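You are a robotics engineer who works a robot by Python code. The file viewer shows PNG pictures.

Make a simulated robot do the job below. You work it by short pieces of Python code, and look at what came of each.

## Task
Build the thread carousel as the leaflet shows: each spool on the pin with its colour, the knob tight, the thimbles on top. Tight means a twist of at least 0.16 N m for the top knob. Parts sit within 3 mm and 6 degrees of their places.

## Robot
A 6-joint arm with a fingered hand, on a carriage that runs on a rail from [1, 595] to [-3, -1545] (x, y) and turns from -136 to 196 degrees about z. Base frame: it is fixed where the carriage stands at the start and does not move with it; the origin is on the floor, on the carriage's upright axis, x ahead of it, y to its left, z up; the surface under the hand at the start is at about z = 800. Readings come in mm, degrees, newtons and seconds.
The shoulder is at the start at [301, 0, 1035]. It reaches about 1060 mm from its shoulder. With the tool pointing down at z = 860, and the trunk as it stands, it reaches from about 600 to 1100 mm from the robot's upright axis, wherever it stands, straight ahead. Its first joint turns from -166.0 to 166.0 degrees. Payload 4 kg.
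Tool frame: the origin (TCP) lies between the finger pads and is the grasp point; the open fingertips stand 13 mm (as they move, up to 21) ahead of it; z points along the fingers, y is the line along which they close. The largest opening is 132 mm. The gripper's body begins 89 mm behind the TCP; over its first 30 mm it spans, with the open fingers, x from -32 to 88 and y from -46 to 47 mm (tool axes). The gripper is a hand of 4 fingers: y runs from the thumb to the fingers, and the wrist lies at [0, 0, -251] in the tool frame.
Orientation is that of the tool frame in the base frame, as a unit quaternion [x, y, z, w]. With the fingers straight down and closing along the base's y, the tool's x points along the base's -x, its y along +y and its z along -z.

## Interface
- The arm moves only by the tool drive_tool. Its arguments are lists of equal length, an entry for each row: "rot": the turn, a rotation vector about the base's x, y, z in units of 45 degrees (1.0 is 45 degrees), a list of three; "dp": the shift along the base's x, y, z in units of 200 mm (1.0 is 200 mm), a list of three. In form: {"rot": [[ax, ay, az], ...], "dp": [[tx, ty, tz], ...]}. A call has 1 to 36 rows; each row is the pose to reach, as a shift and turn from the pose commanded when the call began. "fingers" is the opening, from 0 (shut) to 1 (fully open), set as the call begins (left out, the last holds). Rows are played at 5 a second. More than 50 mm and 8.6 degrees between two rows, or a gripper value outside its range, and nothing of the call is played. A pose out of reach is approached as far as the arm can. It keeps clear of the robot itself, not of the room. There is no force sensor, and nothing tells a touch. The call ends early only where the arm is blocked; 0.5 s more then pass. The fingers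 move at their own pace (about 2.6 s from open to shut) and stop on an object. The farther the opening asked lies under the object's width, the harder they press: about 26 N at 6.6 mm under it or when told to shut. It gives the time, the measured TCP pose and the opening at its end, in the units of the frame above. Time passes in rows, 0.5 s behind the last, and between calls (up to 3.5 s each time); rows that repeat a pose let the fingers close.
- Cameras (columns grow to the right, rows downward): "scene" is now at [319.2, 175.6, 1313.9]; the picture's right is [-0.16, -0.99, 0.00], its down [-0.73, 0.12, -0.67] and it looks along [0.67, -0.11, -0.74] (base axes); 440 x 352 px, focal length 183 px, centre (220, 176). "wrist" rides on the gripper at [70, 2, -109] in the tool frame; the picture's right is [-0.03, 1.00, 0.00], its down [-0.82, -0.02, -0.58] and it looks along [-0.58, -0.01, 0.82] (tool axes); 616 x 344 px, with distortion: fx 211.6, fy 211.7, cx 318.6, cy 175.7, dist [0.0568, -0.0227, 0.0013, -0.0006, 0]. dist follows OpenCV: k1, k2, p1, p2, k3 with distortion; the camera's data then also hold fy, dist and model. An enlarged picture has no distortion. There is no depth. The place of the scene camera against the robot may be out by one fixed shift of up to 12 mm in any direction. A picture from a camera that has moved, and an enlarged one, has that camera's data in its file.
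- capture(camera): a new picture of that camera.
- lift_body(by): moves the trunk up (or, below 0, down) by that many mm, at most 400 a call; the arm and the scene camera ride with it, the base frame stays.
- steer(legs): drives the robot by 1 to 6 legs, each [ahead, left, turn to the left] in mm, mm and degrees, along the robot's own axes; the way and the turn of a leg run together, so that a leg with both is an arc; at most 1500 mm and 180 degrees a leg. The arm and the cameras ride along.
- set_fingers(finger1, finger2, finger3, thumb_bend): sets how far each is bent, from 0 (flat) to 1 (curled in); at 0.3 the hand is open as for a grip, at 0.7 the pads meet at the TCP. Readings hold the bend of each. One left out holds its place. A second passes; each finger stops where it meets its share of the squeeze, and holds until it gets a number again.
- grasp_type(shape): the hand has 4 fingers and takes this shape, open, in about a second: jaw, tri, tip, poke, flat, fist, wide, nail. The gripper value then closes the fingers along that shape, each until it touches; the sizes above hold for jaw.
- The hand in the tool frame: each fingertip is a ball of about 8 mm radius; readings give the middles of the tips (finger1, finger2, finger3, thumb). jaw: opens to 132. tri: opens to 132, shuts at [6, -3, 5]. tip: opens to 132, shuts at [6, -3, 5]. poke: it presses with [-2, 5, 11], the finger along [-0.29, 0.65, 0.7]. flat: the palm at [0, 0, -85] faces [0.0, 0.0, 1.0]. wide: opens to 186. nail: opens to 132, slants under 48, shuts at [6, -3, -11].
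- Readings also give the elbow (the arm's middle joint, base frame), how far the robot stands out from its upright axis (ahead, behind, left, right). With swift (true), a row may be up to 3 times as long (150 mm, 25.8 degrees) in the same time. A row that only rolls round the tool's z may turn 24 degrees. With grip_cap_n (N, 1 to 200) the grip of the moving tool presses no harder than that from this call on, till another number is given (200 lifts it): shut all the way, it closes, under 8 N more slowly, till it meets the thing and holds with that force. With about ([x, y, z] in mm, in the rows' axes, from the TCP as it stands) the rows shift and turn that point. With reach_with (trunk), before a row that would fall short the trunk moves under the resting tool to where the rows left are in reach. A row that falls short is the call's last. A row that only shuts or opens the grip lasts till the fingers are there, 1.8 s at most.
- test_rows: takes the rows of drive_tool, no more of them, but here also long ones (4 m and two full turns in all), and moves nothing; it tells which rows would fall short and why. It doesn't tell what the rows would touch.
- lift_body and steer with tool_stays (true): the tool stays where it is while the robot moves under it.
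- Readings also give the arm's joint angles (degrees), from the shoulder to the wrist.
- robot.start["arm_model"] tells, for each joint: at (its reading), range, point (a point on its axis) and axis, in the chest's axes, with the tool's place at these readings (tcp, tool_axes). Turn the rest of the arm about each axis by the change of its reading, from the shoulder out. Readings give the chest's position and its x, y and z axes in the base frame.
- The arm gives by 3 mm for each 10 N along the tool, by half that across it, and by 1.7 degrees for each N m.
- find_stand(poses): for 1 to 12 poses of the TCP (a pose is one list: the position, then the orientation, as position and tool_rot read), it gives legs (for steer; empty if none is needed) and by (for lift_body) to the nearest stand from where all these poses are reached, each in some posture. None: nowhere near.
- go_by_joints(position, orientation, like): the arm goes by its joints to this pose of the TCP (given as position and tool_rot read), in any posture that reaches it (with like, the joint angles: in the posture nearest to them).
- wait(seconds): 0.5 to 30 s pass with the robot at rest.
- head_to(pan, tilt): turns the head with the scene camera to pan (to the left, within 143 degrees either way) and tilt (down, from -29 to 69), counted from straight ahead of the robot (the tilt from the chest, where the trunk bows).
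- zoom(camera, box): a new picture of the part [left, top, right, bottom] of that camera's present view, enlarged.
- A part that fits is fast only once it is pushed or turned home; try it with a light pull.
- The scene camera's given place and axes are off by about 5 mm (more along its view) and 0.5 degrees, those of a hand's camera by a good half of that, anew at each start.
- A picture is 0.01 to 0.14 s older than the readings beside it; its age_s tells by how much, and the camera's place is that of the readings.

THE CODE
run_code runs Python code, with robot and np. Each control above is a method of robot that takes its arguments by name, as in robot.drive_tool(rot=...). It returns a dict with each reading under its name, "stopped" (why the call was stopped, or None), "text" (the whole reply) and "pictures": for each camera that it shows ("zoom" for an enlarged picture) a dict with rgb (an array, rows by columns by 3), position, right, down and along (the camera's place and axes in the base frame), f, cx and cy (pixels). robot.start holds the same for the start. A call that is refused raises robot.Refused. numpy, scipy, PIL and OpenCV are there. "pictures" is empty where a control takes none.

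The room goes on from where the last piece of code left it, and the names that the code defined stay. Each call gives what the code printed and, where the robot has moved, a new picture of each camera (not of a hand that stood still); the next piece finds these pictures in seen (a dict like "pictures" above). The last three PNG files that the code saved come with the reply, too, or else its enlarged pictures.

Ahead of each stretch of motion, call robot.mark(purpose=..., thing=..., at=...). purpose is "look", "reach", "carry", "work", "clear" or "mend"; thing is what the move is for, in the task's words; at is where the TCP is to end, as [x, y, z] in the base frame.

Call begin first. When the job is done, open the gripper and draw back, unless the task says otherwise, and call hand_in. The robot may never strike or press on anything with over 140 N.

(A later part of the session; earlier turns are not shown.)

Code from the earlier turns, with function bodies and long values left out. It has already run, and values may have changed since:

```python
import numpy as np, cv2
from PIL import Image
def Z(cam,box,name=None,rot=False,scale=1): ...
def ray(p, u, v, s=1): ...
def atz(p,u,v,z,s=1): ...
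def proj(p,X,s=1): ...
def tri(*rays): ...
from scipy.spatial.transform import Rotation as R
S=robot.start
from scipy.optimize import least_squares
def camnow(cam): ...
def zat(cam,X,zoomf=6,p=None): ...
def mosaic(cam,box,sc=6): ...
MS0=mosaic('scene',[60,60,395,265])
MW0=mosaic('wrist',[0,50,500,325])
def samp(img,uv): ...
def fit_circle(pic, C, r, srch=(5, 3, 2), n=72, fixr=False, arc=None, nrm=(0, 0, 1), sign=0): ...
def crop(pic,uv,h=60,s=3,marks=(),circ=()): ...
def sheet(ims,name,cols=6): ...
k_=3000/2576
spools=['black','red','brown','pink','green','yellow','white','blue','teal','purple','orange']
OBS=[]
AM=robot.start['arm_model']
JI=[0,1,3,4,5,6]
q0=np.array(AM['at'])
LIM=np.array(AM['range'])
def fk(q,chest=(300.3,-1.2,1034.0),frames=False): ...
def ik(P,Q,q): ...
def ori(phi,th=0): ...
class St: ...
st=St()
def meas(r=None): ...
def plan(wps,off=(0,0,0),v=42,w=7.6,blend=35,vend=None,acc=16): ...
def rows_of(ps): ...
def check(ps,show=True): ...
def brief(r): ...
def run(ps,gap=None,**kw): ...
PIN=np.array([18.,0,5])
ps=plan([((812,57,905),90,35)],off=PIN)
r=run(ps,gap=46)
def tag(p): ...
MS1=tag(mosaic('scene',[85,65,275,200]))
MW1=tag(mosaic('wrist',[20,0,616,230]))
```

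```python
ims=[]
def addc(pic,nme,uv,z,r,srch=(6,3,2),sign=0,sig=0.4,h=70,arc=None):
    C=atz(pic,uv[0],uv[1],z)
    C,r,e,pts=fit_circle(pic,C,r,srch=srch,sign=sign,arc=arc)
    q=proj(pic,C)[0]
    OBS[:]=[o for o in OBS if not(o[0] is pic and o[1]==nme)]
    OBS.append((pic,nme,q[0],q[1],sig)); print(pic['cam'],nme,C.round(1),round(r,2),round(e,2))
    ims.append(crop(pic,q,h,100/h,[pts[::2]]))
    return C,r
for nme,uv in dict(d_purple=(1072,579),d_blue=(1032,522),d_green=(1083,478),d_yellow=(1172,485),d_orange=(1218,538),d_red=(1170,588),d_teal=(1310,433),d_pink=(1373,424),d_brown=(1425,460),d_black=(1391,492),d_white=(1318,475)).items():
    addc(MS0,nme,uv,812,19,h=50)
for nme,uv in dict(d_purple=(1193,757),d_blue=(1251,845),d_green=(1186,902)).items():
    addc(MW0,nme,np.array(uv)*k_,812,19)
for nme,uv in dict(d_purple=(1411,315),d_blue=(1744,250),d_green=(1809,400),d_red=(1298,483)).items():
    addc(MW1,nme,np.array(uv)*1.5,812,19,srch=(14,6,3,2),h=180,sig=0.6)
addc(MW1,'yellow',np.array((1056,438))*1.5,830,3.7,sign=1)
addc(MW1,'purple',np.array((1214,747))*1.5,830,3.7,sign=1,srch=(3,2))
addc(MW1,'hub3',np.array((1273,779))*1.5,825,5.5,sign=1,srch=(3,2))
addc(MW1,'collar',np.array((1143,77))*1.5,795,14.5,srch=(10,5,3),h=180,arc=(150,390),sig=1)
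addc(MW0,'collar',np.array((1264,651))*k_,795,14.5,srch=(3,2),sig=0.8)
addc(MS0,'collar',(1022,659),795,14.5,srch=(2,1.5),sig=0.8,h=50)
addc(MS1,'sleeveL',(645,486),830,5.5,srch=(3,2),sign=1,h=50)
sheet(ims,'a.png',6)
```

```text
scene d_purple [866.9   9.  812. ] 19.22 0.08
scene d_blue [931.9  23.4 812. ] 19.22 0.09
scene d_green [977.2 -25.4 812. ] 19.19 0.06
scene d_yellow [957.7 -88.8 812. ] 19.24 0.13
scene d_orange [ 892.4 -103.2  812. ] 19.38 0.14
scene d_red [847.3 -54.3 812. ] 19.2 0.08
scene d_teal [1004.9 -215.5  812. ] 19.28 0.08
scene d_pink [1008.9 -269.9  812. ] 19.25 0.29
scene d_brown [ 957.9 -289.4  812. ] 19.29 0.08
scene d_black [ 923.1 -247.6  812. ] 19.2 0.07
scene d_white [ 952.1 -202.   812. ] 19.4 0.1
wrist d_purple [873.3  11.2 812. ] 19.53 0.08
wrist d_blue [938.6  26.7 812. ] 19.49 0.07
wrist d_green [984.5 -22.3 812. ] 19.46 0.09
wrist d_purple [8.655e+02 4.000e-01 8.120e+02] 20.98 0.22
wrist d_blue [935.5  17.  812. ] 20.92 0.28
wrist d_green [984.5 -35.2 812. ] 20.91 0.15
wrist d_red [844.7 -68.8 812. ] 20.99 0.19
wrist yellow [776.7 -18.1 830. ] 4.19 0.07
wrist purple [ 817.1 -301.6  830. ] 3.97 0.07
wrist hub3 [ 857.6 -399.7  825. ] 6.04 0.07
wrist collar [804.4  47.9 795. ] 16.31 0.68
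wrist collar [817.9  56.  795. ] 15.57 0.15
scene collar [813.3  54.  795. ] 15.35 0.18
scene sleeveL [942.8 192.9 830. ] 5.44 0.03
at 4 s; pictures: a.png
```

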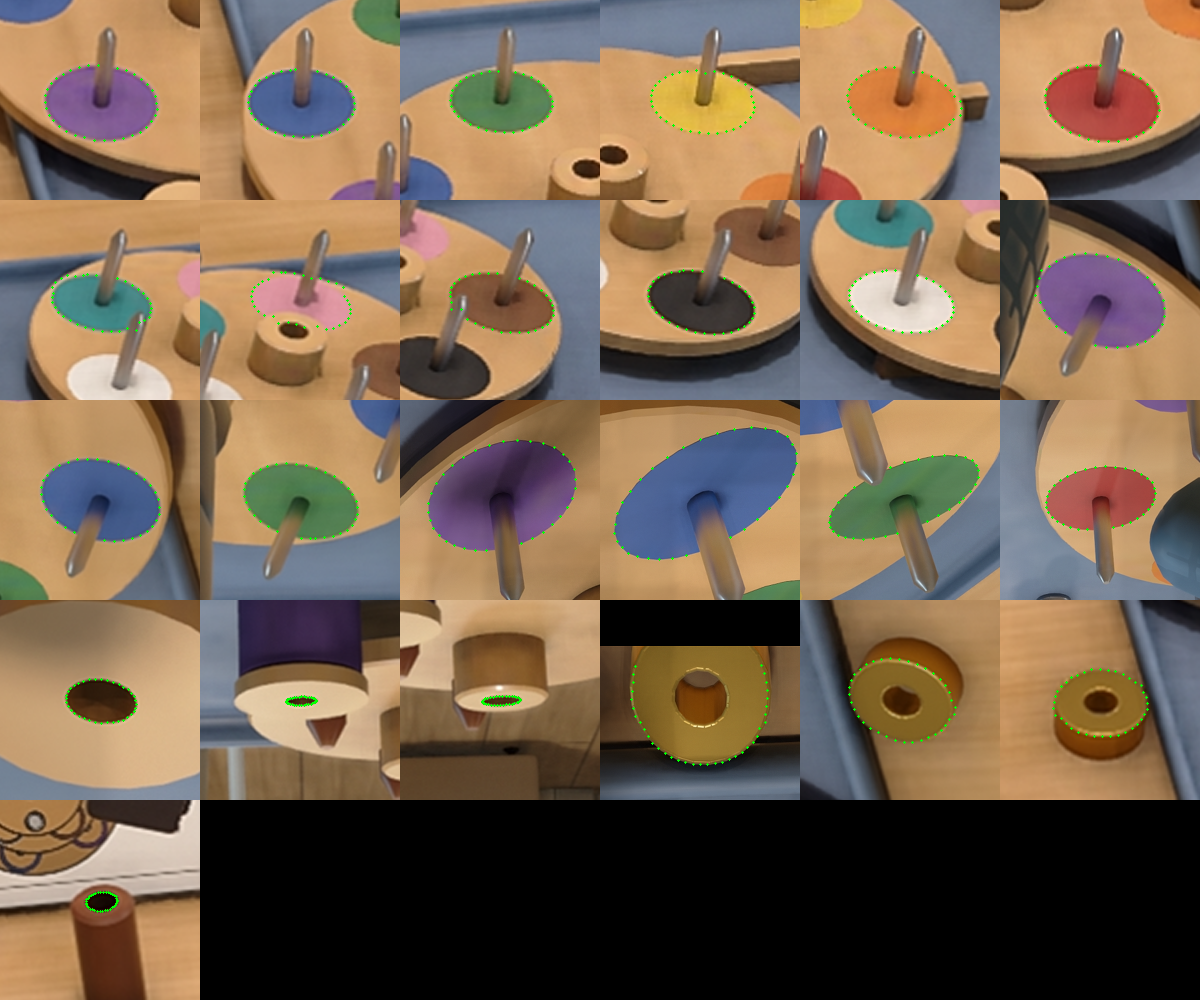

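```python
print(MS0['position'],MS1['position'],MS0['along'],MS1['along'])
CAL={'scene':np.zeros(6),'wrist':np.zeros(6)}
def cor(pic,d=None,extra=None):
    d=CAL[pic['cam']] if d is None else d
    A=np.stack([pic['right'],pic['down'],pic['along']],1); u,_,vt=np.linalg.svd(A); A=u@vt
    if extra is not None: d=d+extra
    A2=A@R.from_rotvec(np.radians(d[3:])).as_matrix()
    o=dict(pic); o['position']=pic['position']+A@d[:3]; o['right'],o['down'],o['along']=A2.T
    return o
PT={}
def BA(groups=(),show=True,sp=0.12,sr=0.025):
    names=sorted({o[1] for o in OBS if sum(1 for p in OBS if p[1]==o[1])>1})
    ob=[o for o in OBS if o[1] in names]
    key=lambda p:(p['cam'],tuple(p['position']),tuple(p['along']))
    views=sorted({key(o[0]) for o in ob if o[0]['cam']=='wrist'})
    X0=[]
    for n in names:
        X0.append(PT[n] if n in PT else tri(*[ray(cor(o[0]),o[2],o[3]) for o in ob if o[1]==n])[0])
    pics={}
    for o in ob: pics.setdefault(id(o[0]),(o[0],[]))[1].append(o)
    nv=len(views)
    def res(x):
        c={'scene':x[:6],'wrist':x[6:12]}; ex=x[12:12+6*nv].reshape(-1,6); X=x[12+6*nv:].reshape(-1,3); out=[]
        for p,os_ in pics.values():
            q=cor(p,c[p['cam']],ex[views.index(key(p))] if p['cam']=='wrist' else None)
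            uv=proj(q,X[[names.index(o[1]) for o in os_]])
            out.append(((uv-np.array([o[2:4] for o in os_]))/np.array([o[4] for o in os_])[:,None]).ravel())
        out+=[x[:3]/10,x[3:6]/0.6,x[6:9]/3,x[9:12]/0.35,(ex/np.array([sp]*3+[sr]*3)).ravel()]
        for g in groups:
            z=X[[names.index(n) for n in g if n in names],2]
            if len(z)>1: out.append((z-z.mean())/0.1)
        return np.concatenate(out)
    x0=np.r_[CAL['scene'],CAL['wrist'],np.zeros(6*nv),np.ravel(X0)]
    s=least_squares(res,x0,loss='soft_l1',f_scale=1.5,x_scale='jac')
    sd=np.sqrt(np.diag(np.linalg.inv(s.jac.T@s.jac)))
    CAL['scene']=s.x[:6].copy();CAL['wrist']=s.x[6:12].copy()
    X=s.x[12+6*nv:].reshape(-1,3)
    for n,x in zip(names,X): PT[n]=x.copy()
    print('scene',s.x[:6].round(2),sd[:6].round(2));print('wrist',s.x[6:12].round(2),sd[6:12].round(2)); print('views',s.x[12:12+6*nv].reshape(-1,6).round(2).tolist())
    al=[o for p,os_ in pics.values() for o in os_]; rr=s.fun[:2*len(al)].reshape(-1,2)
    print('rms',np.sqrt((rr**2).mean()).round(2),'outliers',[(o[0]['cam'],o[1],e.round(1).tolist()) for o,e in zip(al,rr) if np.abs(e).max()>2])
    if show:
        for n,x,e in zip(names,X,sd[12+6*nv:].reshape(-1,3)):
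            if show is True or n in show: print(n,x.round(2),e.round(2))
BA()
G=[['black','red','brown','pink','green'],['yellow','white','blue','teal','purple','orange'],['d_purple','d_blue','d_green','d_red']]
BA(G)
```

```text
[ 319.2  175.6 1313.9] [ 319.2  175.6 1313.9] [ 0.6658 -0.1079 -0.7383] [ 0.6658 -0.1079 -0.7383]
scene [-1.8  -7.81 -2.27 -0.25 -0.21 -0.25] [2.82 2.96 2.41 0.15 0.26 0.17]
wrist [-1.42 -0.59 -0.34 -0.01 -0.15  0.18] [1.7  2.47 2.07 0.11 0.22 0.18]
views [[-0.0, 0.0, -0.0, -0.0, -0.0, 0.0], [-0.0, -0.0, -0.0, 0.0, 0.0, 0.0]]
rms 0.22 outliers []
black [601.58 163.23 842.14] [1.55 1.14 3.88]
blue [ 612.82 -134.63  848.96] [1.04 1.9  3.25]
brown [705.39 155.59 841.69] [1.71 1.29 3.67]
collar [804.05  60.94 813.01] [1.4 1.5 3.3]
d_blue [922.44  31.18 826.59] [2.22 1.99 3.41]
d_green [966.66 -16.27 826.71] [2.42 2.21 3.35]
d_purple [858.97  16.67 826.84] [1.67 1.73 3.26]
d_red [839.92 -45.26 827.08] [1.48 1.76 3.14]
green [890.38 129.08 841.69] [2.47 1.84 3.63]
hub3 [ 849.13 -324.89  843.61] [1.97 2.48 3.02]
orange [ 942.19 -353.08  849.42] [2.82 3.26 3.26]
pink [758.85 125.89 841.99] [1.75 1.42 3.54]
purple [ 814.2 -234.   849.5] [1.59 2.05 2.98]
red [637.97  98.43 842.2 ] [1.39 1.27 3.67]
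sleeveL [930.45 197.32 845.58] [3.5  2.05 4.17]
sleeveR [ 720.73 -271.41  853.2 ] [1.52 2.3  3.07]
teal [ 720.62 -158.43  849.18] [1.27 1.96 3.15]
white [ 632.62 -345.02  849.55] [1.63 2.55 3.06]
yellow [780.34   8.33 849.03] [1.22 1.46 3.07]
scene [-1.1  -9.08 -1.36 -0.32 -0.28 -0.22] [1.97 2.56 2.02 0.08 0.19 0.14]
wrist [-2.41  0.03  0.07  0.04 -0.09  0.2 ] [1.18 2.36 1.96 0.06 0.15 0.15]
views [[-0.0, 0.0, -0.0, -0.0, 0.0, -0.0], [-0.0, -0.0, 0.0, 0.0, -0.0, 0.0]]
rms 0.24 outliers []
black [601.59 163.1  843.57] [1.14 1.   3.  ]
blue [ 612.87 -133.58  850.08] [0.94 1.07 2.85]
brown [704.72 155.61 843.56] [1.09 1.13 3.  ]
collar [803.3   61.21 814.37] [1.07 1.25 2.96]
d_blue [920.79  31.87 828.1 ] [1.36 1.52 2.94]
d_green [964.85 -15.33 828.1 ] [1.52 1.67 2.94]
d_purple [857.88  17.26 828.11] [1.19 1.32 2.94]
d_red [839.05 -44.51 828.12] [1.19 1.28 2.93]
green [888.59 129.34 843.56] [1.39 1.54 3.  ]
hub3 [ 848.45 -323.24  844.15] [1.68 1.56 2.87]
orange [ 940.86 -350.93  850.08] [1.98 2.02 2.85]
pink [758.06 126.03 843.56] [1.11 1.2  3.  ]
purple [ 813.62 -232.74  850.1 ] [1.4  1.37 2.85]
red [637.85  98.56 843.56] [1.01 1.   3.  ]
sleeveL [928.41 197.22 847.49] [2.41 1.79 3.4 ]
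sleeveR [ 720.47 -269.97  853.89] [1.37 1.51 2.91]
teal [ 720.29 -157.34  850.09] [1.08 1.11 2.85]
white [ 632.75 -343.55  850.09] [1.38 1.57 2.85]
yellow [779.77   8.87 850.08] [1.04 1.08 2.85]
at 4 s; pictures: none, as the robot has not moved
```

```python
def intool(pic,corr=True):
    q=cor(pic) if corr else pic; P,Q=pic['tool']; o=dict(q)
    o['position']=Q.inv().apply(q['position']-P)
    for k in('right','down','along'): o[k]=Q.inv().apply(q[k])
    return o
def atx(p,u,v,x):
    o,d=ray(p,u,v); return o+d*(x-o[0])/d[0]
ims=[]
for pic,k,L in((MW0,k_,[((878,470),29),((2416,428),29),((1030,768),-7)]),(MW1,1.5,[((872,553),29),((1566,521),29),((898,771),-7),((1509,757),-7),((1784,662),30)])):
    t=intool(pic); print(t['position'].round(2),intool(pic,False)['position'].round(2),intool(pic,False)['along'].round(4))
    for uv,x in L:
        C=atx(t,uv[0]*k,uv[1]*k,x); C,rr,e,pts=fit_circle(t,C,3.3,srch=(12,6,3,2),sign=1,nrm=(1,0,0))
        print(C.round(2),round(rr,2),round(e,2),proj(t,C).round(1)); ims.append(crop(pic,proj(t,C)[0],100,1.5,[pts]))
sheet(ims,'a.png',4)
t=intool(MW0)
ims=[]
a=np.linspace(0,2*np.pi,60)
for c in ([18,74],[18,-74],[-18,74],[-18,-74]):
    ring=lambda z,r:proj(t,np.stack([c[0]+r*np.cos(a),c[1]+r*np.sin(a),0*a+z],1))
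    ims.append(crop(MW0,proj(t,[c[0],c[1],5])[0],200,1.3,[ring(13,8),ring(5,8)]))
sheet(ims,'b.png',2)
```

```text
[  68.79    1.52 -108.76] [  68.79    3.94 -108.8 ] [-0.577  -0.0157  0.8166]
[ 29.   -65.71 -22.91] 3.29 1.57 [[1022.3  547.1]]
[ 29.    65.43 -23.26] 3.13 0.27 [[2812.5  500. ]]
[ -7.   -66.7  -21.26] 3.49 0.41 [[1192.3  897.1]]
[  69.51    0.46 -109.67] [  69.51    2.88 -109.71] [-0.5789 -0.0133  0.8153]
[ 29.   -37.18 -21.99] 3.45 0.88 [[1304.4  831.3]]
[ 29.    42.2  -18.21] 3.49 0.77 [[2347.9  781.6]]
[ -7.   -43.73 -16.87] 3.3 0.61 [[1347.5 1157.2]]
[ -7.    42.86 -16.93] 3.31 0.61 [[2264. 1136.]]
[ 30.    48.73 -50.15] 3.65 0.56 [[2676.3  992.9]]
at 4 s; pictures: a.png, b.png
```

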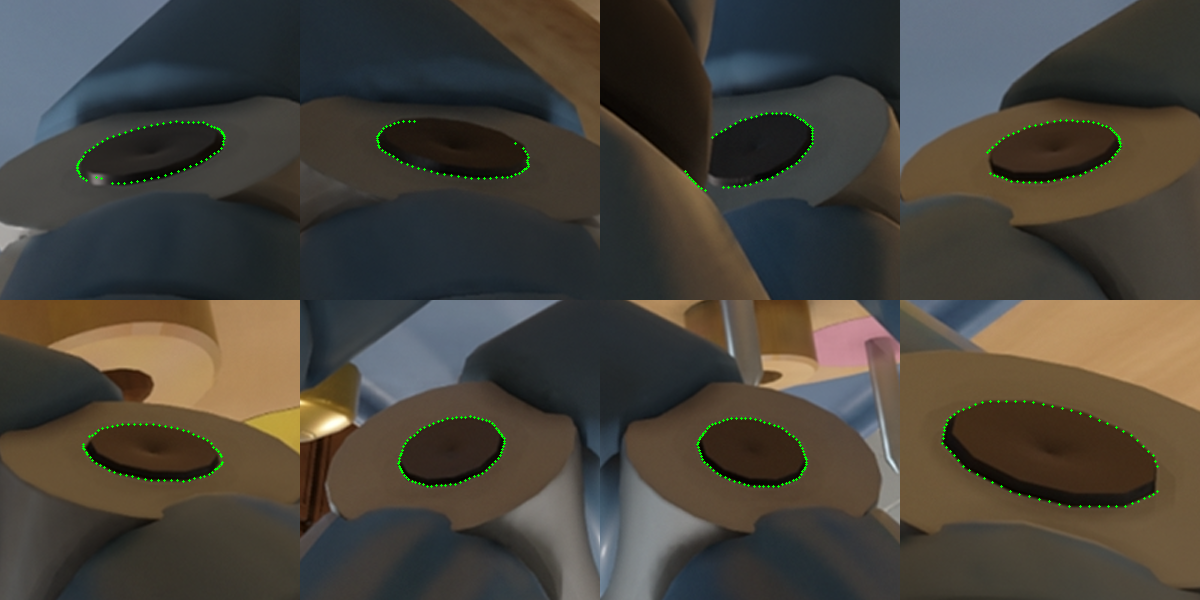

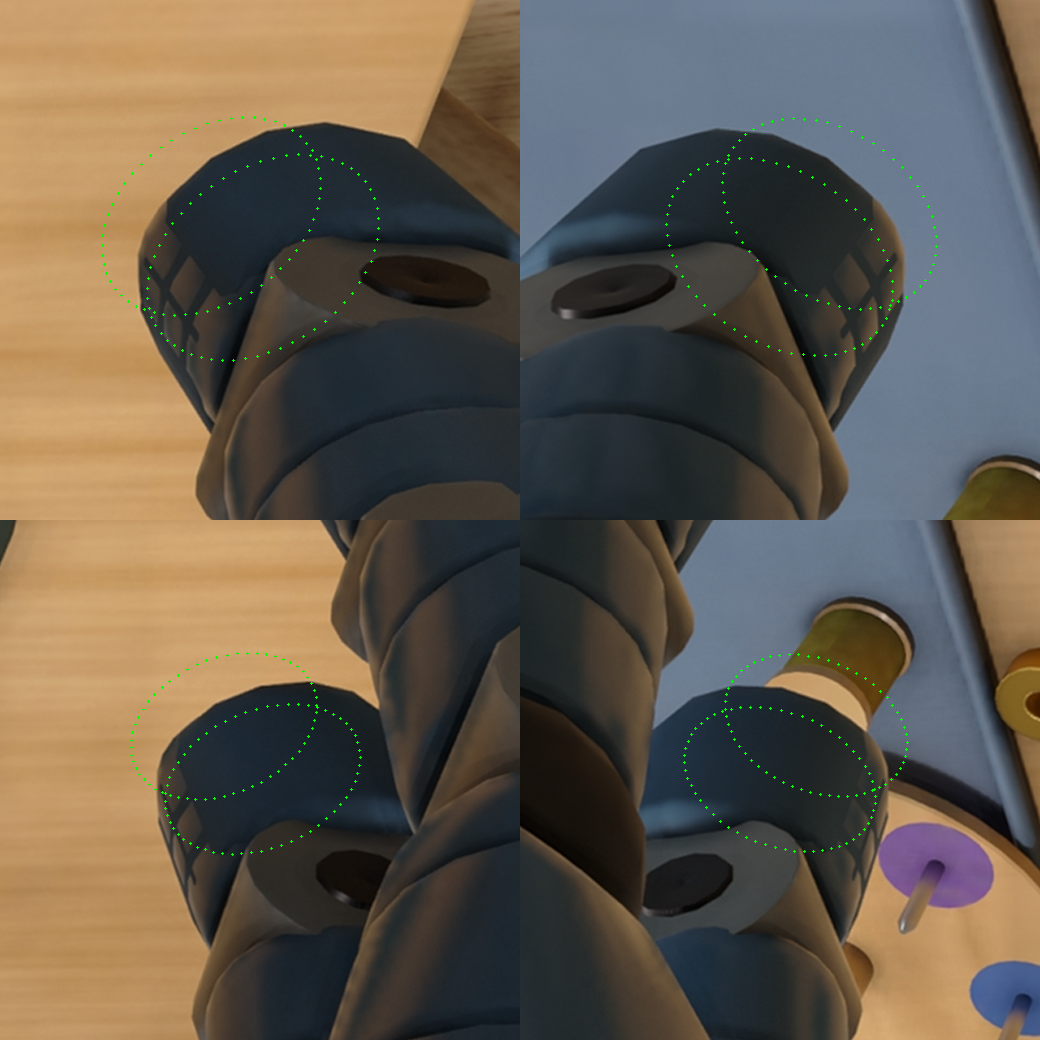

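```python
def rect(pic,C,w=50,h=(-60,10),s=6):
    # upright billboard through the vertical axis at C, facing the camera; grid every 5 mm
    q=cor(pic); d=np.array(C)-q['position']; d[2]=0; d/=np.linalg.norm(d); e=np.cross(d,[0,0,1])
    U,V=np.meshgrid(np.arange(-w/2,w/2,1/s),np.arange(h[1],h[0],-1/s))
    X=np.array(C)+U[...,None]*e+V[...,None]*np.array([0,0,1.])
    uv=proj(q,X.reshape(-1,3)).reshape(*U.shape,2).astype(np.float32)
    return cv2.remap(pic['rgb'],uv[...,0],uv[...,1],cv2.INTER_CUBIC)
def ringpts(C,r,n=48,Q=None):
    a=np.linspace(0,2*np.pi,n,endpoint=False); E=np.stack([np.cos(a),np.sin(a),0*a],1)
    return np.array(C)+r*(E if Q is None else Q.apply(E))
def zscan(pic,C,r,zs,arc=70,far=False):
    q=cor(pic); d=q['position']-np.array(C); a0=np.arctan2(d[1],d[0])+(np.pi if far else 0)
    a=a0+np.radians(np.linspace(-arc,arc,25)); out=[]
    img=pic['rgb'].astype(np.float32)
    for z in zs:
        out.append(samp(img,proj(q,np.stack([C[0]+r*np.cos(a),C[1]+r*np.sin(a),0*a+z],1))))
    out=np.array(out); g=np.linalg.norm(np.gradient(out,axis=0),axis=2).mean(1)
    pk=[i for i in range(1,len(g)-1) if g[i]>g[i-1] and g[i]>=g[i+1]]; pk=sorted(pk,key=lambda i:-g[i])[:5]
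    return [(round(float(zs[i]),1),round(float(g[i]),1)) for i in sorted(pk)]
for n in ['green','pink','yellow','purple']:
    for pic in (MS0,MW0,MW1):
        if pic is MW1 and n in('green','pink'): continue
        if pic is MW0 and n=='yellow': continue
        q=cor(pic); C,rr,e,_=fit_circle(q,PT[n],15.3,srch=(4,2)); print(n,pic['cam'],round(rr,2),(C-PT[n]).round(2),zscan(pic,PT[n],rr,np.arange(790,856,0.2),40))
for pic in (MS0,MW0): print('collar',zscan(pic,PT['collar'],15,np.arange(790,820,0.2),40))
for n in('sleeveL','sleeveR'):
  for pic in (MS1 if n=='sleeveL' else MS0,MW0): print(n,zscan(pic,PT[n],11,np.arange(790,860,0.2),40))
ims=[rect(MW1,PT['yellow']),rect(MS0,PT['sleeveR']),rect(MW0,PT['sleeveL']),rect(MS1,PT['sleeveL'])]
sheet(ims,'a.png',4)
ims=[crop(MS0,(410,552),40,6),crop(MW0,np.array((2008,800))*k_,50,4.8),crop(MS0,(528,795),40,6),crop(MW0,np.array((1897,516))*k_,50,4.8)]
sheet(ims,'b.png',2)
```

```text
green scene 15.32 [-0.15  0.04  0.  ] [(802.0, 20.5), (805.6, 21.6), (808.0, 25.8), (839.2, 13.6), (843.4, 17.5)]
green wrist 15.41 [0.06 0.02 0.  ] [(802.0, 19.8), (805.6, 21.8), (808.6, 25.8), (839.4, 15.5), (843.6, 17.1)]
pink scene 15.32 [ 0.07 -0.03  0.  ] [(802.0, 21.2), (805.8, 15.6), (808.6, 13.8), (839.2, 3.3), (843.6, 18.3)]
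pink wrist 15.37 [-0.07 -0.    0.  ] [(801.8, 16.0), (805.6, 11.1), (808.8, 10.1), (839.4, 3.9), (843.4, 20.8)]
yellow scene 15.4 [-0.01 -0.05  0.  ] [(808.6, 15.8), (812.4, 21.1), (814.8, 19.6), (845.2, 4.5), (850.0, 20.5)]
yellow wrist 15.32 [ 0.   -0.02  0.  ] [(812.4, 33.0), (814.8, 15.2), (845.8, 14.5), (846.2, 26.3), (850.0, 31.6)]
purple scene 15.45 [-0.12 -0.04  0.  ] [(808.4, 15.3), (812.4, 21.4), (814.6, 28.0), (846.0, 12.4), (850.0, 20.7)]
purple wrist 15.39 [ 0.03 -0.03  0.  ] [(808.4, 16.0), (812.2, 26.8), (814.6, 33.3), (846.2, 25.8), (850.2, 27.7)]
purple wrist 15.41 [ 0.06 -0.11  0.  ] [(808.4, 24.7), (812.2, 29.4), (814.0, 33.2), (846.0, 37.8), (850.2, 47.1)]
collar [(802.8, 14.3), (805.2, 2.9), (812.2, 1.5), (814.0, 16.1), (816.0, 9.9)]
collar [(798.4, 1.1), (802.6, 15.4), (806.6, 1.6), (814.2, 18.4), (815.6, 14.2)]
sleeveL [(800.2, 2.5), (803.2, 13.9), (846.0, 8.4), (852.4, 10.1), (857.0, 3.5)]
sleeveL [(802.2, 11.8), (805.2, 1.0), (846.0, 6.8), (849.2, 2.4), (853.2, 9.7)]
sleeveR [(805.8, 2.5), (809.6, 12.2), (852.4, 13.6), (856.8, 2.3), (858.6, 12.3)]
sleeveR [(805.4, 1.5), (808.4, 18.5), (852.4, 23.9), (855.0, 4.8), (858.0, 17.7)]
at 4 s; pictures: a.png, b.png
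```

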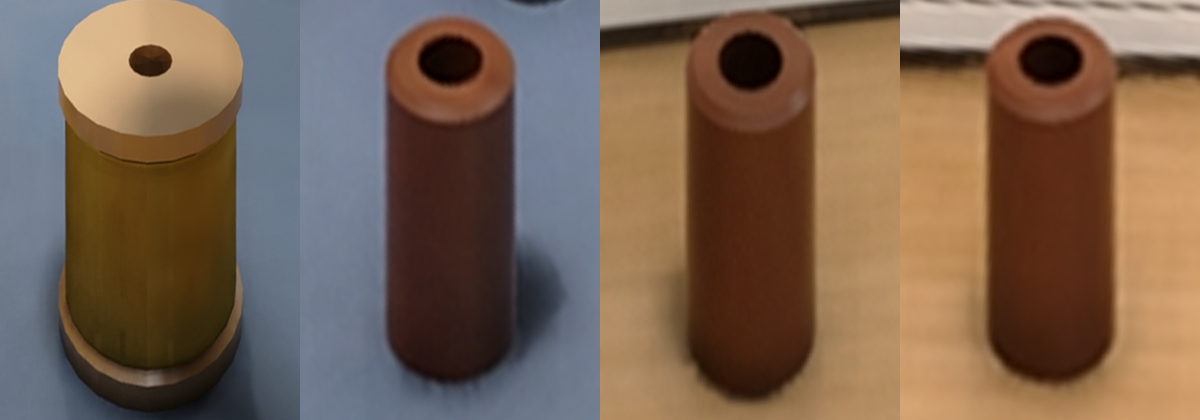

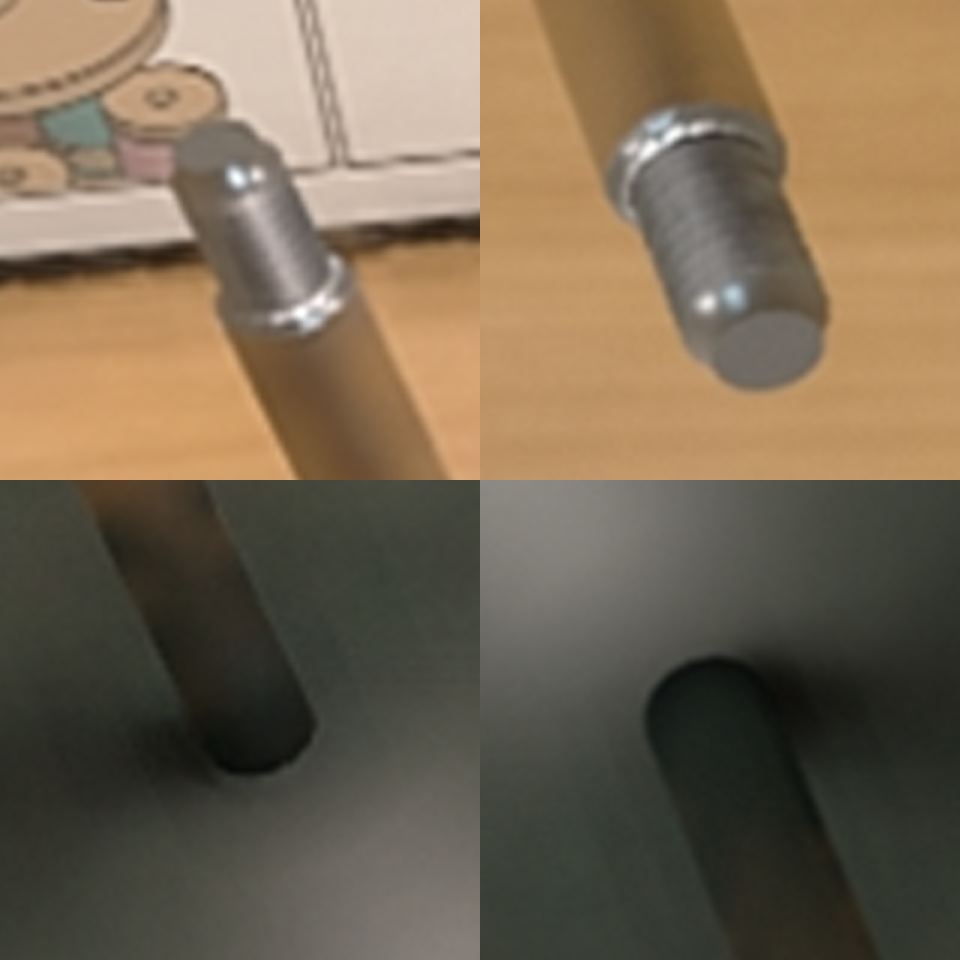

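```python
ims=[]
addc(MS0,'rodtip',(410-40+213/6,552-40+146/6),990,2.8,srch=(2,1.5),h=25,sig=0.6)
u0=np.array((2008,800))*k_
addc(MW0,'rodtip',(int(u0[0])-50+(767-480)/4.8,int(u0[1])-50+349/4.8),990,2.8,srch=(2,1.5),h=25,sig=0.6)
addc(MS0,'rodfoot',(528-40+257/6,795-40+(727-480)/6),815,5,srch=(2,1.5),h=25,sig=1,arc=(100,300))
u0=np.array((1897,516))*k_
addc(MW0,'rodfoot',(int(u0[0])-50+(711-480)/4.8,int(u0[1])-50+(714-480)/4.8),815,5,srch=(2,1.5),h=25,sig=1,arc=(100,300))
sheet(ims,'a.png',4)
BA(G,show=['rodtip','rodfoot','collar'])
for pic in (MS0,MW0):
    q=cor(pic)
    for z in (808,810,812):
        C,rr,e,_=fit_circle(q,[PT['rodfoot'][0],PT['rodfoot'][1],z],69,srch=(10,5,2),arc=(-70,110)); print(z,C.round(2),round(rr,2),round(e,2))
Image.fromarray(np.hstack([rect(MS0,PT['rodtip'],40,(-40,10),10),rect(MW0,PT['rodtip'],40,(-40,10),10)])).save('b.png')
```

```text
scene rodtip [750.9 364.6 990. ] 3.13 0.3
wrist rodtip [753.3 371.2 990. ] 3.2 0.05
scene rodfoot [731.4 355.3 815. ] 4.88 0.04
wrist rodfoot [735.7 363.  815. ] 5.15 0.06
scene [-1.08 -9.11 -1.38 -0.32 -0.28 -0.22] [1.97 2.55 2.02 0.08 0.19 0.14]
wrist [-2.43  0.04  0.08  0.04 -0.09  0.2 ] [1.18 2.36 1.96 0.06 0.15 0.15]
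views [[-0.0, 0.0, -0.0, -0.0, 0.0, -0.0], [-0.0, -0.0, 0.0, 0.0, -0.0, 0.0]]
rms 0.23 outliers []
collar [803.29  61.2  814.39] [1.07 1.25 2.96]
rodfoot [731.79 358.22 822.38] [2.44 1.88 4.39]
rodtip [ 732.26  358.35 1011.62] [2.85 2.01 3.75]
808 [733.6  358.91 808.  ] 75.57 0.11
810 [732.01 358.19 810.  ] 75.28 0.12
812 [730.41 357.48 812.  ] 74.98 0.11
808 [728.07 337.64 808.  ] 81.34 0.78
810 [731.46 358.   810.  ] 75.33 0.1
812 [730.34 357.51 812.  ] 75.04 0.12
at 4 s; pictures: a.png, b.png
```

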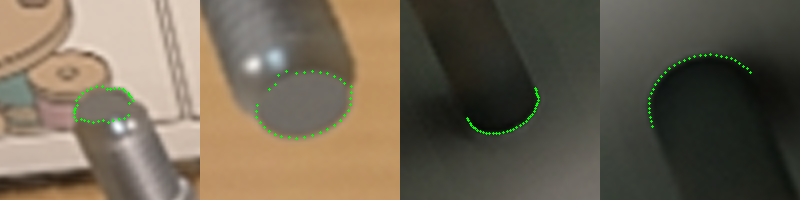

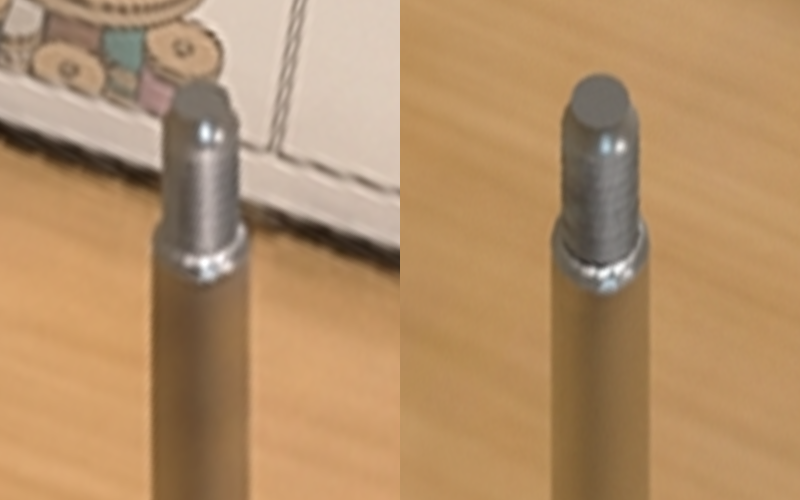

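```python
def ballpts(q,C,r,n=60):
    d=np.array(C,float)-q['position']; L=np.linalg.norm(d); d/=L; e1=np.cross(d,[0.3,0.5,0.7]); e1/=np.linalg.norm(e1); e2=np.cross(d,e1)
    a=np.linspace(0,2*np.pi,n); return proj(q,np.array(C)-d*r*r/L+r*np.sqrt(1-r*r/L/L)*(np.outer(np.cos(a),e1)+np.outer(np.sin(a),e2)))
ims=[]
for pic,y in((MW1,30.7),(MW0,74)):
    t=intool(pic)
    for c in ([18,-y,5],[-18,-y,5],[-18,y,5],[18,y,5]):
        ims.append(crop(pic,proj(t,c)[0],200,0.75,[ballpts(t,c,8)]))
for pic,y,h in((MS0,74,75),(MS1,30.7,37.5)):
    t=intool(pic)
    for c in ([18,-y,5],[-18,-y,5],[-18,y,5],[18,y,5]):
        ims.append(crop(pic,proj(t,c)[0],h,150/h,[ballpts(t,c,8,30)]))
sheet(ims,'a.png',4)
q=cor(MW1)
for uv in ((1000,135),(1300,121)): print('rim foot',atz(q,uv[0]*1.5,uv[1]*1.5,802).round(1))
for uv in ((1000,200),(1300,188)): print('rim inner top',atz(q,uv[0]*1.5,uv[1]*1.5,813).round(1))
t=intool(MW0); print(atx(t,2516*k_,622*k_,29))
c1=np.mean([PT['d_purple'],PT['d_green']],0); print(c1, fit_circle(cor(MS0),c1,85,srch=(6,3,2))[:3])
```

```text
rim foot [772.9  43.  802. ]
rim foot [833.6  43.4 802. ]
rim inner top [772.2  37.4 813. ]
rim inner top [833.4  37.5 813. ]
[ 29.          55.25900564 -51.89731383]
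[911.33854238   0.96845017 828.12519691] (array([ 9.11347390e+02, -5.14871660e-01,  8.28125197e+02]), np.float64(85.88161350977728), 1.3612019124779446)
at 4 s; pictures: a.png
```

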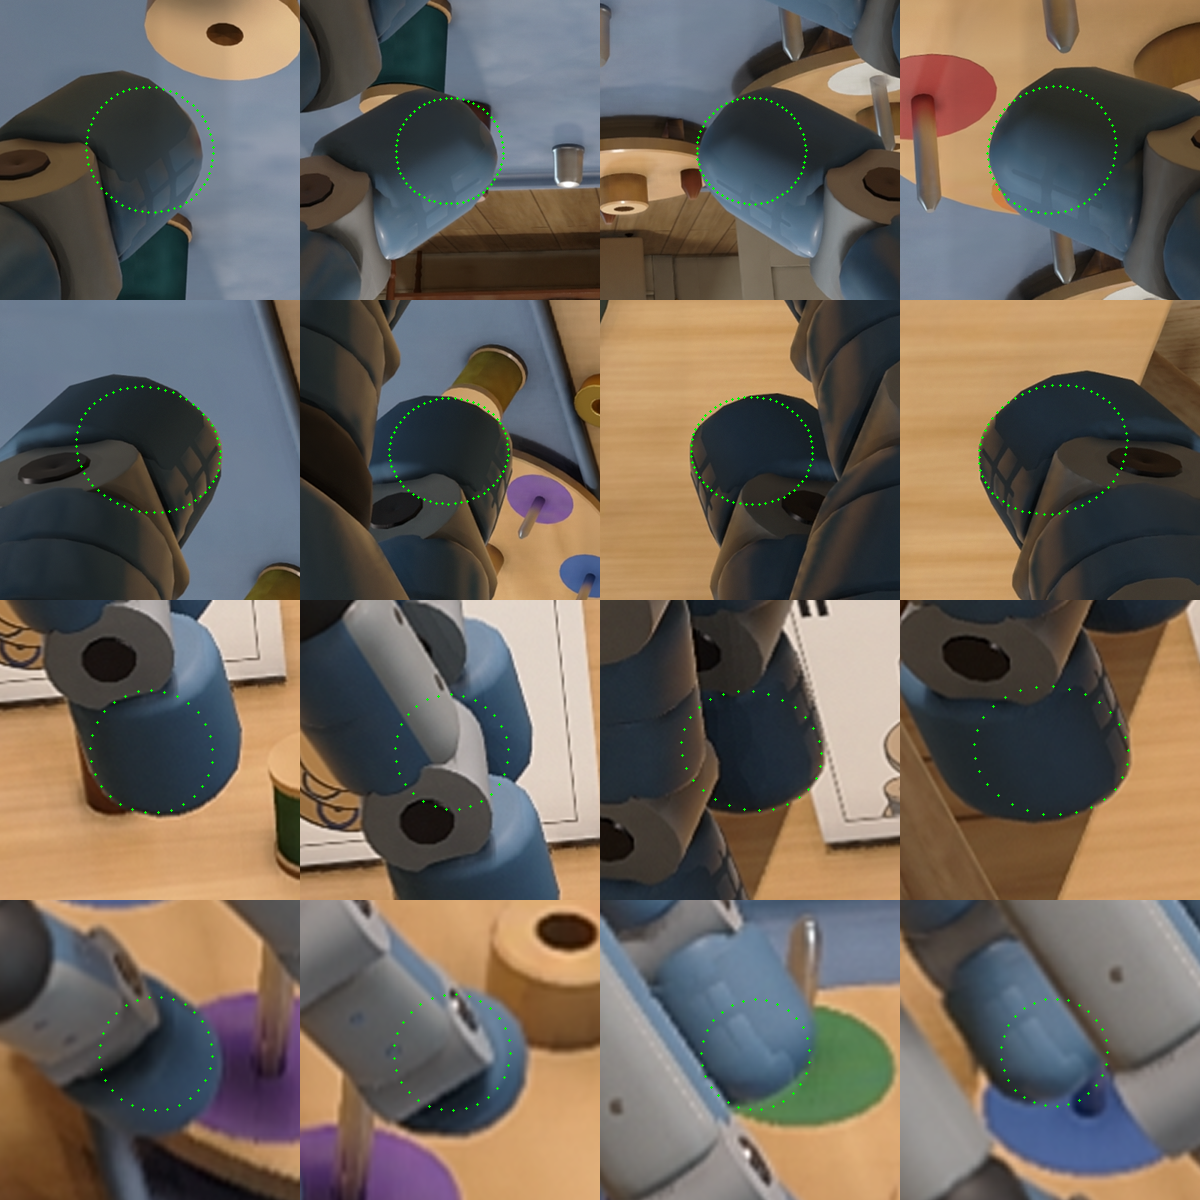

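```python
q=cor(MS0)
def obs(pic,n): return [o for o in OBS if o[0] is pic and o[1]==n][0][2:4]
for n in('d_yellow','d_orange','d_teal','d_pink','d_brown','d_black','d_white'): PT[n]=atz(q,*obs(MS0,n),828.1)
for n in('hub1','hub2'): PT[n]=atz(q,*obs(MS0,n),844.15)
T1=['red','orange','yellow','green','blue','purple']; T2=['teal','white','black','brown','pink']
for T,h in((T1,'hub1'),(T2,'hub2')):
    c=np.mean([PT['d_'+n] for n in T],0); print(h,c.round(1),PT[h].round(1),[(n,round(np.linalg.norm(PT['d_'+n]-c),1),round(np.degrees(np.arctan2(*(PT['d_'+n]-c)[1::-1])),1)) for n in T])
for h,r0 in(('hub1',85),('hub2',66),('hub3',50)):
    C=PT[h].copy();C[2]=828.1; C,rr,e,_=fit_circle(q,C,r0,srch=(8,4,2),arc=(-60,120)); print(h,C.round(1),rr,e, zscan(MS0,C,rr,np.arange(805,835,0.2),30),fit_circle(q,PT[h],12,srch=(3,2))[1])
X,e=tri(ray(cor(MW1),1422*1.5,441*1.5),ray(q,1076,543)); print('pin tip',X.round(1),e)
for n,uv in dict(th0=(1534,819),th1=(1645,622),th2=(1345,584)).items(): print(n,atz(q,*uv,828).round(1))
print('th1',tri(ray(cor(MW1),1131*1.5,764*1.5),ray(q,1645,622)));print('th2',tri(ray(cor(MW1),1243*1.5,649*1.5),ray(q,1345,584)))
print('th0',tri(ray(cor(MW0),492*k_,316*k_),ray(q,1541,816)))
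print('knob',tri(ray(cor(MW0),213*k_,270*k_),ray(q,1705,823)))
for uv in((1517,505),(1610,535),(1545,565)): print('peg',atz(q,*uv,831).round(1))
q1=cor(MS1)
print('leaflet foot',atz(q1,153,531,802).round(),atz(q1,735,478,802).round())
print('leaflet top?',tri(ray(cor(MW0),1455*k_,887*k_),ray(q1,735,478)), tri(ray(cor(MW0),1445*k_,1240*k_),ray(cor(MS0),848,249)))
```

```text
hub1 [902.  -29.9 828.1] [901.8 -29.8 844.2] [('red', np.float64(64.6), np.float64(-167.0)), ('orange', np.float64(64.7), np.float64(-107.0)), ('yellow', np.float64(64.7), np.float64(-46.9)), ('green', np.float64(64.5), np.float64(13.1)), ('blue', np.float64(64.6), np.float64(73.1)), ('purple', np.float64(64.6), np.float64(133.0))]
hub2 [ 958.1 -228.9  828.1] [ 957.7 -228.7  844.2] [('teal', np.float64(44.8), np.float64(40.2)), ('white', np.float64(44.8), np.float64(112.1)), ('black', np.float64(44.9), np.float64(-176.0)), ('brown', np.float64(44.7), np.float64(-104.1)), ('pink', np.float64(45.1), np.float64(-32.0))]
hub1 [900.9 -29.9 828.1] 85.40302638273198 0.15080869434461963 [(810.2, 6.3), (822.4, 10.3), (824.0, 4.0), (828.0, 18.9), (831.8, 4.0)] 12.230650599045433
hub2 [ 956.5 -228.4  828.1] 65.80590314359182 0.09732750314700099 [(811.2, 10.8), (822.2, 18.6), (828.2, 22.7), (832.0, 5.7), (833.0, 4.9)] 12.879763187524308
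hub3 [ 847.2 -322.9  828.1] 50.08897926854569 0.09007237104331967 [(811.6, 10.6), (822.2, 14.4), (826.6, 3.0), (828.2, 18.9), (830.0, 2.9)] 12.841835509767558
pin tip [857.4  17.2 859.8] [0.26, 0.26]
th0 [ 626.5 -189.6  828. ]
th1 [ 760.4 -337.6  828. ]
th2 [ 824.8 -161.   828. ]
th1 (array([ 762.06612273, -339.24992436,  827.26926702]), [0.84, 0.84])
th2 (array([ 826.21004908, -161.87214742,  827.98134302]), [1.02, 1.02])
th0 (array([ 626.94236125, -193.28777716,  829.30307155]), [0.1, 0.1])
knob (array([ 602.81182145, -269.26860231,  841.71454752]), [1.22, 1.22])
peg [ 882.3 -312.2  831. ]
peg [ 841.3 -359.5  831. ]
peg [ 819.  -299.2  831. ]
leaflet foot [990. 549. 802.] [986. 131. 802.]
leaflet top? (array([981.73560559, 130.88101633, 804.97819413]), [0.15, 0.15]) (array([1058.63587634,  139.2990399 ,  969.24527981]), [0.63, 0.63])
at 4 s; pictures: none, as the robot has not moved
```

```python
TAB=802.;MAT=808.5
ROD=np.array([732.1,358.3]); 
def cyl(c,r,z0,z1): return (c[0],c[1],r,z0,z1)
W={}
for n in spools: W[n]=[cyl(PT[n],15.3,PT[n][2]-41.5,PT[n][2])]
for n in('sleeveL','sleeveR'): W[n]=[cyl(PT[n],10.8,PT[n][2]-45.4,PT[n][2])]
W['collar']=[cyl(PT['collar'],14.8,802,814.4)]
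PEG=[np.array(p) for p in([882.3,-312.2,831],[841.3,-359.5,831],[819,-299.2,831])]
for h,rr,T in(('hub1',85.4,T1),('hub2',65.8,T2),('hub3',50,None)):
    W[h]=[cyl(PT[h],12.3,820,844.2)]
    W[h+'plate']=[cyl(PT[h],rr,822,828.1)]+([cyl(PT['d_'+n],2.8,828,860) for n in T] if T else [cyl(p,5.5,828,845) for p in PEG])
PT['th0']=np.array([626.7,-192.5,828.]);PT['th1']=np.array([761.5,-338.7,828.]);PT['th2']=np.array([825.7,-161.6,828.]);PT['knob']=np.array([602.8,-269.3,842.])
for n in('th0','th1','th2'): W[n]=[cyl(PT[n],10,808,829)]
W['knob']=[cyl(PT['knob'],18,808,842)]
W['rod']=[cyl(ROD,5,802,1011.6)]; W['base']=[cyl(ROD,75,802,811),cyl(ROD,50,802,815),cyl(ROD,25,802,819),cyl(ROD,10,802,822)]
W['rim']=[cyl((x,39.5),3.7,802,814.5) for x in np.arange(590,1040,4)]+[cyl((590,y),3.7,802,814.5) for y in np.arange(-385,40,4)]+[cyl((x,-385),3.7,802,814.5) for x in np.arange(590,1040,4)]
W['table']=[(800,0,2000,700,802)]
W['leaflet']=[cyl((992+(z-802)*0.45,y),10,z,z+20) for y in np.arange(131,560,15) for z in np.arange(802,1060,20)]
def finger(t,x,s):
    k=(t-31)/43.
    J=np.array([[x,t,5],[x,43.9+k*23.7,-15.5-k*5.5],[x,50+k*7,-48-k*2],[x,33,-92]]); J[:,1]*=s; out=[]
    for a,b,r0,r1,n in((J[0],J[1],8.7,10.5,6),(J[1],J[2],10.5,12,6),(J[2],J[3],12,13,7)):
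        for u in np.linspace(0,1,n): out.append(np.r_[a+(b-a)*u,r0+(r1-r0)*u])
    return np.array(out)
def boxs(lo,hi,r,step=10):
    g=[np.linspace(l+r,h-r,max(2,int((h-l-2*r)/step)+2)) for l,h in zip(lo,hi)]
    X=np.stack(np.meshgrid(*g,indexing='ij'),-1); m=np.zeros(X.shape[:3],bool); m[[0,-1]]=m[:,[0,-1]]=m[:,:,[0,-1]]=True
    return np.c_[X[m],np.full(m.sum(),r)]
BODY=np.vstack([boxs((-34,-48,-165),(34,48,-85),10)]+[[[0,0,z,44]] for z in range(-250,-150,15)])
CAMB=boxs((50,-18,-140),(90,22,-89),5)
def hand(gf,gr=None):
    gr=gf if gr is None else gr
    return {'f1':finger(gf/2+8,18,1),'th':finger(gf/2+8,18,-1),'f2':finger(gr/2+8,-18,1),'f3':finger(gr/2+8,-18,-1),'body':BODY,'cam':CAMB}
def clear(P,Q,H,skip=(),n=4):
    out=[]
    for hn,sp in H.items():
        X=Q.apply(sp[:,:3])+P
        for wn,cs in W.items():
            if wn in skip: continue
            c=np.array(cs); dr=np.hypot(X[:,None,0]-c[:,0],X[:,None,1]-c[:,1])-c[:,2]; dz=np.maximum(X[:,None,2]-c[:,4],c[:,3]-X[:,None,2])
            d=np.hypot(np.maximum(dr,0),np.maximum(dz,0))+np.minimum(np.maximum(dr,dz),0)-sp[:,3:4]
            out.append((round(float(d.min()),1),hn,wn))
    return sorted(out)[:n]
def pclear(ps,H,skip=(),n=4):
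    best={}
    for i,p in enumerate(ps):
        for d,a,b in clear(p[0],p[1],H,skip,8):
            if (a,b) not in best or d<best[(a,b)][0]: best[(a,b)]=(d,a,b,i)
    return sorted(best.values())[:n]
def pose(X,phi,th,off): Q=ori(phi,th); return np.array(X,float)-Q.apply(off),Q
for th in(33,36,40):
  for phi in(70,75,80,85,90):
    P,Q=pose([803.3,61.2,812],phi,th,PIN)
    print(th,phi,clear(P,Q,hand(38),('collar','table'),3),clear(P,Q,hand(29.5,15),('collar','table'),1))
for th in(30,33,36,40):
    P,Q=pose([*ROD,832],90,th,PIN); print(th,clear(P,Q,hand(29.5,0),(),5))
```

```text
33 70 [(0.1, 'f1', 'rim'), (1.5, 'th', 'pink'), (4.2, 'f2', 'hub1plate')] [(1.6, 'f1', 'rim')]
33 75 [(2.3, 'f1', 'rim'), (2.9, 'f2', 'hub1plate'), (3.5, 'th', 'pink')] [(3.2, 'f3', 'yellow')]
33 80 [(2.0, 'f2', 'hub1plate'), (4.5, 'f3', 'yellow'), (4.6, 'f1', 'rim')] [(1.5, 'f3', 'yellow')]
33 85 [(1.1, 'f2', 'hub1plate'), (1.3, 'f3', 'yellow'), (6.9, 'f1', 'rim')] [(0.2, 'f3', 'yellow')]
33 90 [(-1.6, 'f3', 'yellow'), (0.5, 'f2', 'hub1plate'), (9.1, 'f2', 'rim')] [(-0.4, 'f3', 'yellow')]
36 70 [(-0.5, 'th', 'pink'), (0.1, 'f1', 'rim'), (5.2, 'f2', 'hub1plate')] [(0.1, 'th', 'pink')]
36 75 [(1.3, 'th', 'pink'), (2.3, 'f1', 'rim'), (4.1, 'f2', 'hub1plate')] [(1.5, 'th', 'pink')]
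36 80 [(3.2, 'f2', 'hub1plate'), (3.3, 'th', 'pink'), (4.6, 'f1', 'rim')] [(2.5, 'f3', 'yellow')]
36 85 [(2.3, 'f2', 'hub1plate'), (2.3, 'f3', 'yellow'), (6.1, 'th', 'pink')] [(1.3, 'f3', 'yellow')]
36 90 [(-0.5, 'f3', 'yellow'), (1.8, 'f2', 'hub1plate'), (9.3, 'f1', 'rim')] [(0.6, 'f3', 'yellow')]
40 70 [(-3.0, 'th', 'pink'), (0.1, 'f1', 'rim'), (6.7, 'f2', 'hub1plate')] [(-2.3, 'th', 'pink')]
40 75 [(-1.8, 'th', 'pink'), (2.3, 'f1', 'rim'), (5.8, 'f2', 'hub1plate')] [(-1.7, 'th', 'pink')]
40 80 [(-0.3, 'th', 'pink'), (4.6, 'f1', 'rim'), (4.7, 'f2', 'hub1plate')] [(-0.2, 'th', 'pink')]
40 85 [(2.5, 'th', 'pink'), (3.8, 'f3', 'yellow'), (4.0, 'f2', 'hub1plate')] [(2.5, 'th', 'pink')]
40 90 [(1.0, 'f3', 'yellow'), (3.7, 'f2', 'hub1plate'), (6.0, 'th', 'pink')] [(2.0, 'f3', 'yellow')]
30 [(-1.4, 'body', 'rod'), (4.3, 'f1', 'base'), (4.3, 'th', 'base'), (9.1, 'f1', 'rod'), (9.1, 'th', 'rod')]
33 [(4.2, 'body', 'rod'), (4.3, 'f1', 'base'), (4.3, 'th', 'base'), (9.1, 'f1', 'rod'), (9.1, 'th', 'rod')]
36 [(4.3, 'f1', 'base'), (4.3, 'th', 'base'), (9.1, 'f1', 'rod'), (9.1, 'th', 'rod'), (9.8, 'body', 'rod')]
40 [(4.3, 'f1', 'base'), (4.3, 'th', 'base'), (9.1, 'f1', 'rod'), (9.1, 'th', 'rod'), (14.2, 'f2', 'rod')]
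at 4 s; pictures: none, as the robot has not moved
```

```python
t=intool(MS1); print(t['position'].round())
for uv in((848,260),(886,312),(818,288),(862,333)):
    o,d=ray(t,*uv); print(uv,[(o+d*(y-o[1])/d[1]).round().tolist() for y in(-15,0,20,46,60)])
Image.fromarray(np.hstack([crop(MS1,(800,360),200,1.5),crop(MS1,(800,360),200,1.5,[proj(t,[[x,y,z] for x in(-34,34) for y in(-47,47) for z in np.arange(-165,-84,4)]),proj(t,[[x,y,z] for x in(50,90) for y in(-18,22) for z in np.arange(-140,-88,4)])])])).save('a.png')
```

```text
[-126. -486. -404.]
(848, 260) [[-54.0, -15.0, -147.0], [-52.0, 0.0, -138.0], [-49.0, 20.0, -128.0], [-45.0, 46.0, -113.0], [-43.0, 60.0, -106.0]]
(886, 312) [[-54.0, -15.0, -112.0], [-52.0, 0.0, -103.0], [-49.0, 20.0, -91.0], [-45.0, 46.0, -75.0], [-43.0, 60.0, -66.0]]
(818, 288) [[-36.0, -15.0, -144.0], [-33.0, 0.0, -136.0], [-29.0, 20.0, -125.0], [-24.0, 46.0, -111.0], [-21.0, 60.0, -103.0]]
(862, 333) [[-39.0, -15.0, -111.0], [-36.0, 0.0, -101.0], [-32.0, 20.0, -89.0], [-27.0, 46.0, -73.0], [-25.0, 60.0, -64.0]]
at 4 s; pictures: a.png
```

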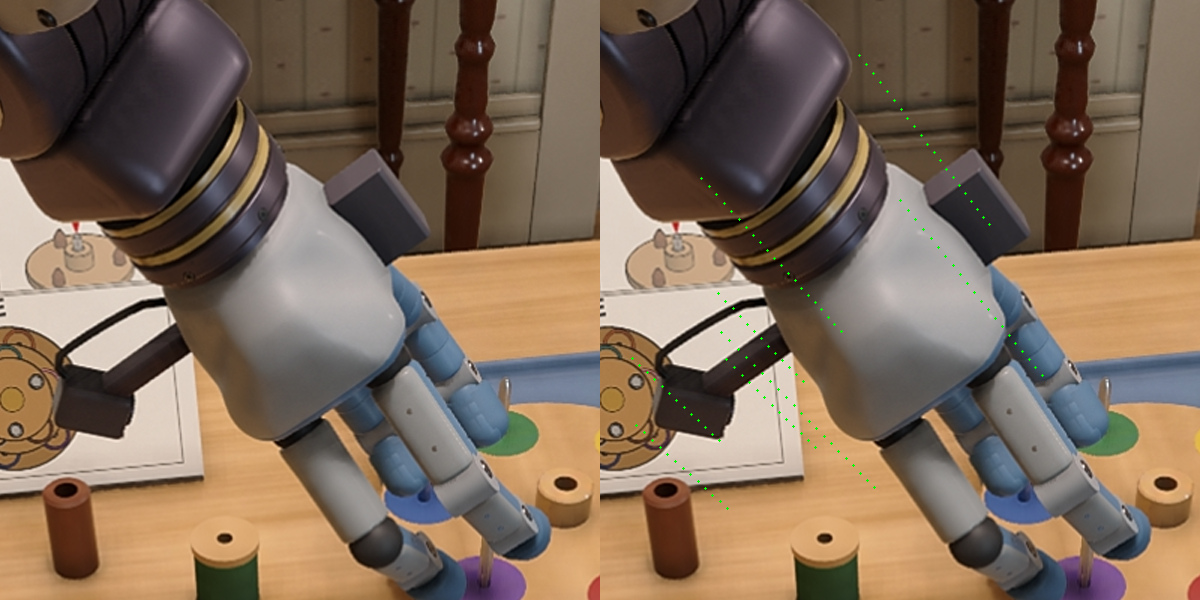

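```python
BLK=boxs((-55,-20,-148),(-30,25,-100),3,7)
_hand=hand
def hand(gf,gr=None):
    h=_hand(gf,gr); h['blk']=BLK; return h
for th in(34,39):
    P,Q=pose([*ROD,832],90,th,PIN); print(th,clear(P,Q,hand(29.5,20),(),5))
ps=plan([((803.3,61.2,850),85.5,39),((803.3,61.2,816),85.5,39,12)],off=PIN); check(ps); print(pclear(ps,hand(38),('collar',),6))
robot.mark(purpose='reach',thing='brass collar',at=ps[-1][0].round().tolist())
r=run(ps,gap=38)
```

```text
34 [(-4.6, 'blk', 'rod'), (4.3, 'f1', 'base'), (4.3, 'th', 'base'), (6.1, 'body', 'rod'), (9.1, 'f1', 'rod')]
39 [(4.3, 'f1', 'base'), (4.3, 'th', 'base'), (5.8, 'blk', 'rod'), (9.1, 'f1', 'rod'), (9.1, 'th', 'rod')]
5 rows; end q [-22.  43. 104. -40.  60.  56.] margins [142.  75.  42. 124.  52. 116.] max step 4.9
[(3.1, 'f3', 'yellow', 3), (5.3, 'f1', 'table', 4), (5.3, 'th', 'table', 4), (6.1, 'f2', 'hub1plate', 4), (6.4, 'th', 'pink', 4), (7.3, 'f1', 'rim', 4)]
t 5.9 P [801.3  51.1 832.1] errP [-1.15  0.71  0.89] errR [-0.11 -0.21 -0.24] gap 37.7 stop None q [-22.1, 42.4, 0.0, 104.6, -40.5, 60.2, 56.2] chest [300.3, -1.2, 1034.0]
   tips [[18.2, 27.0, 4.5], [-17.4, 27.2, 5.4], [-18.1, -27.2, 5.1], [18.1, -26.9, 4.9]] bend [0.59, 0.59, 0.59, 0.59]
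at 6 s; pictures: scene, wrist
```

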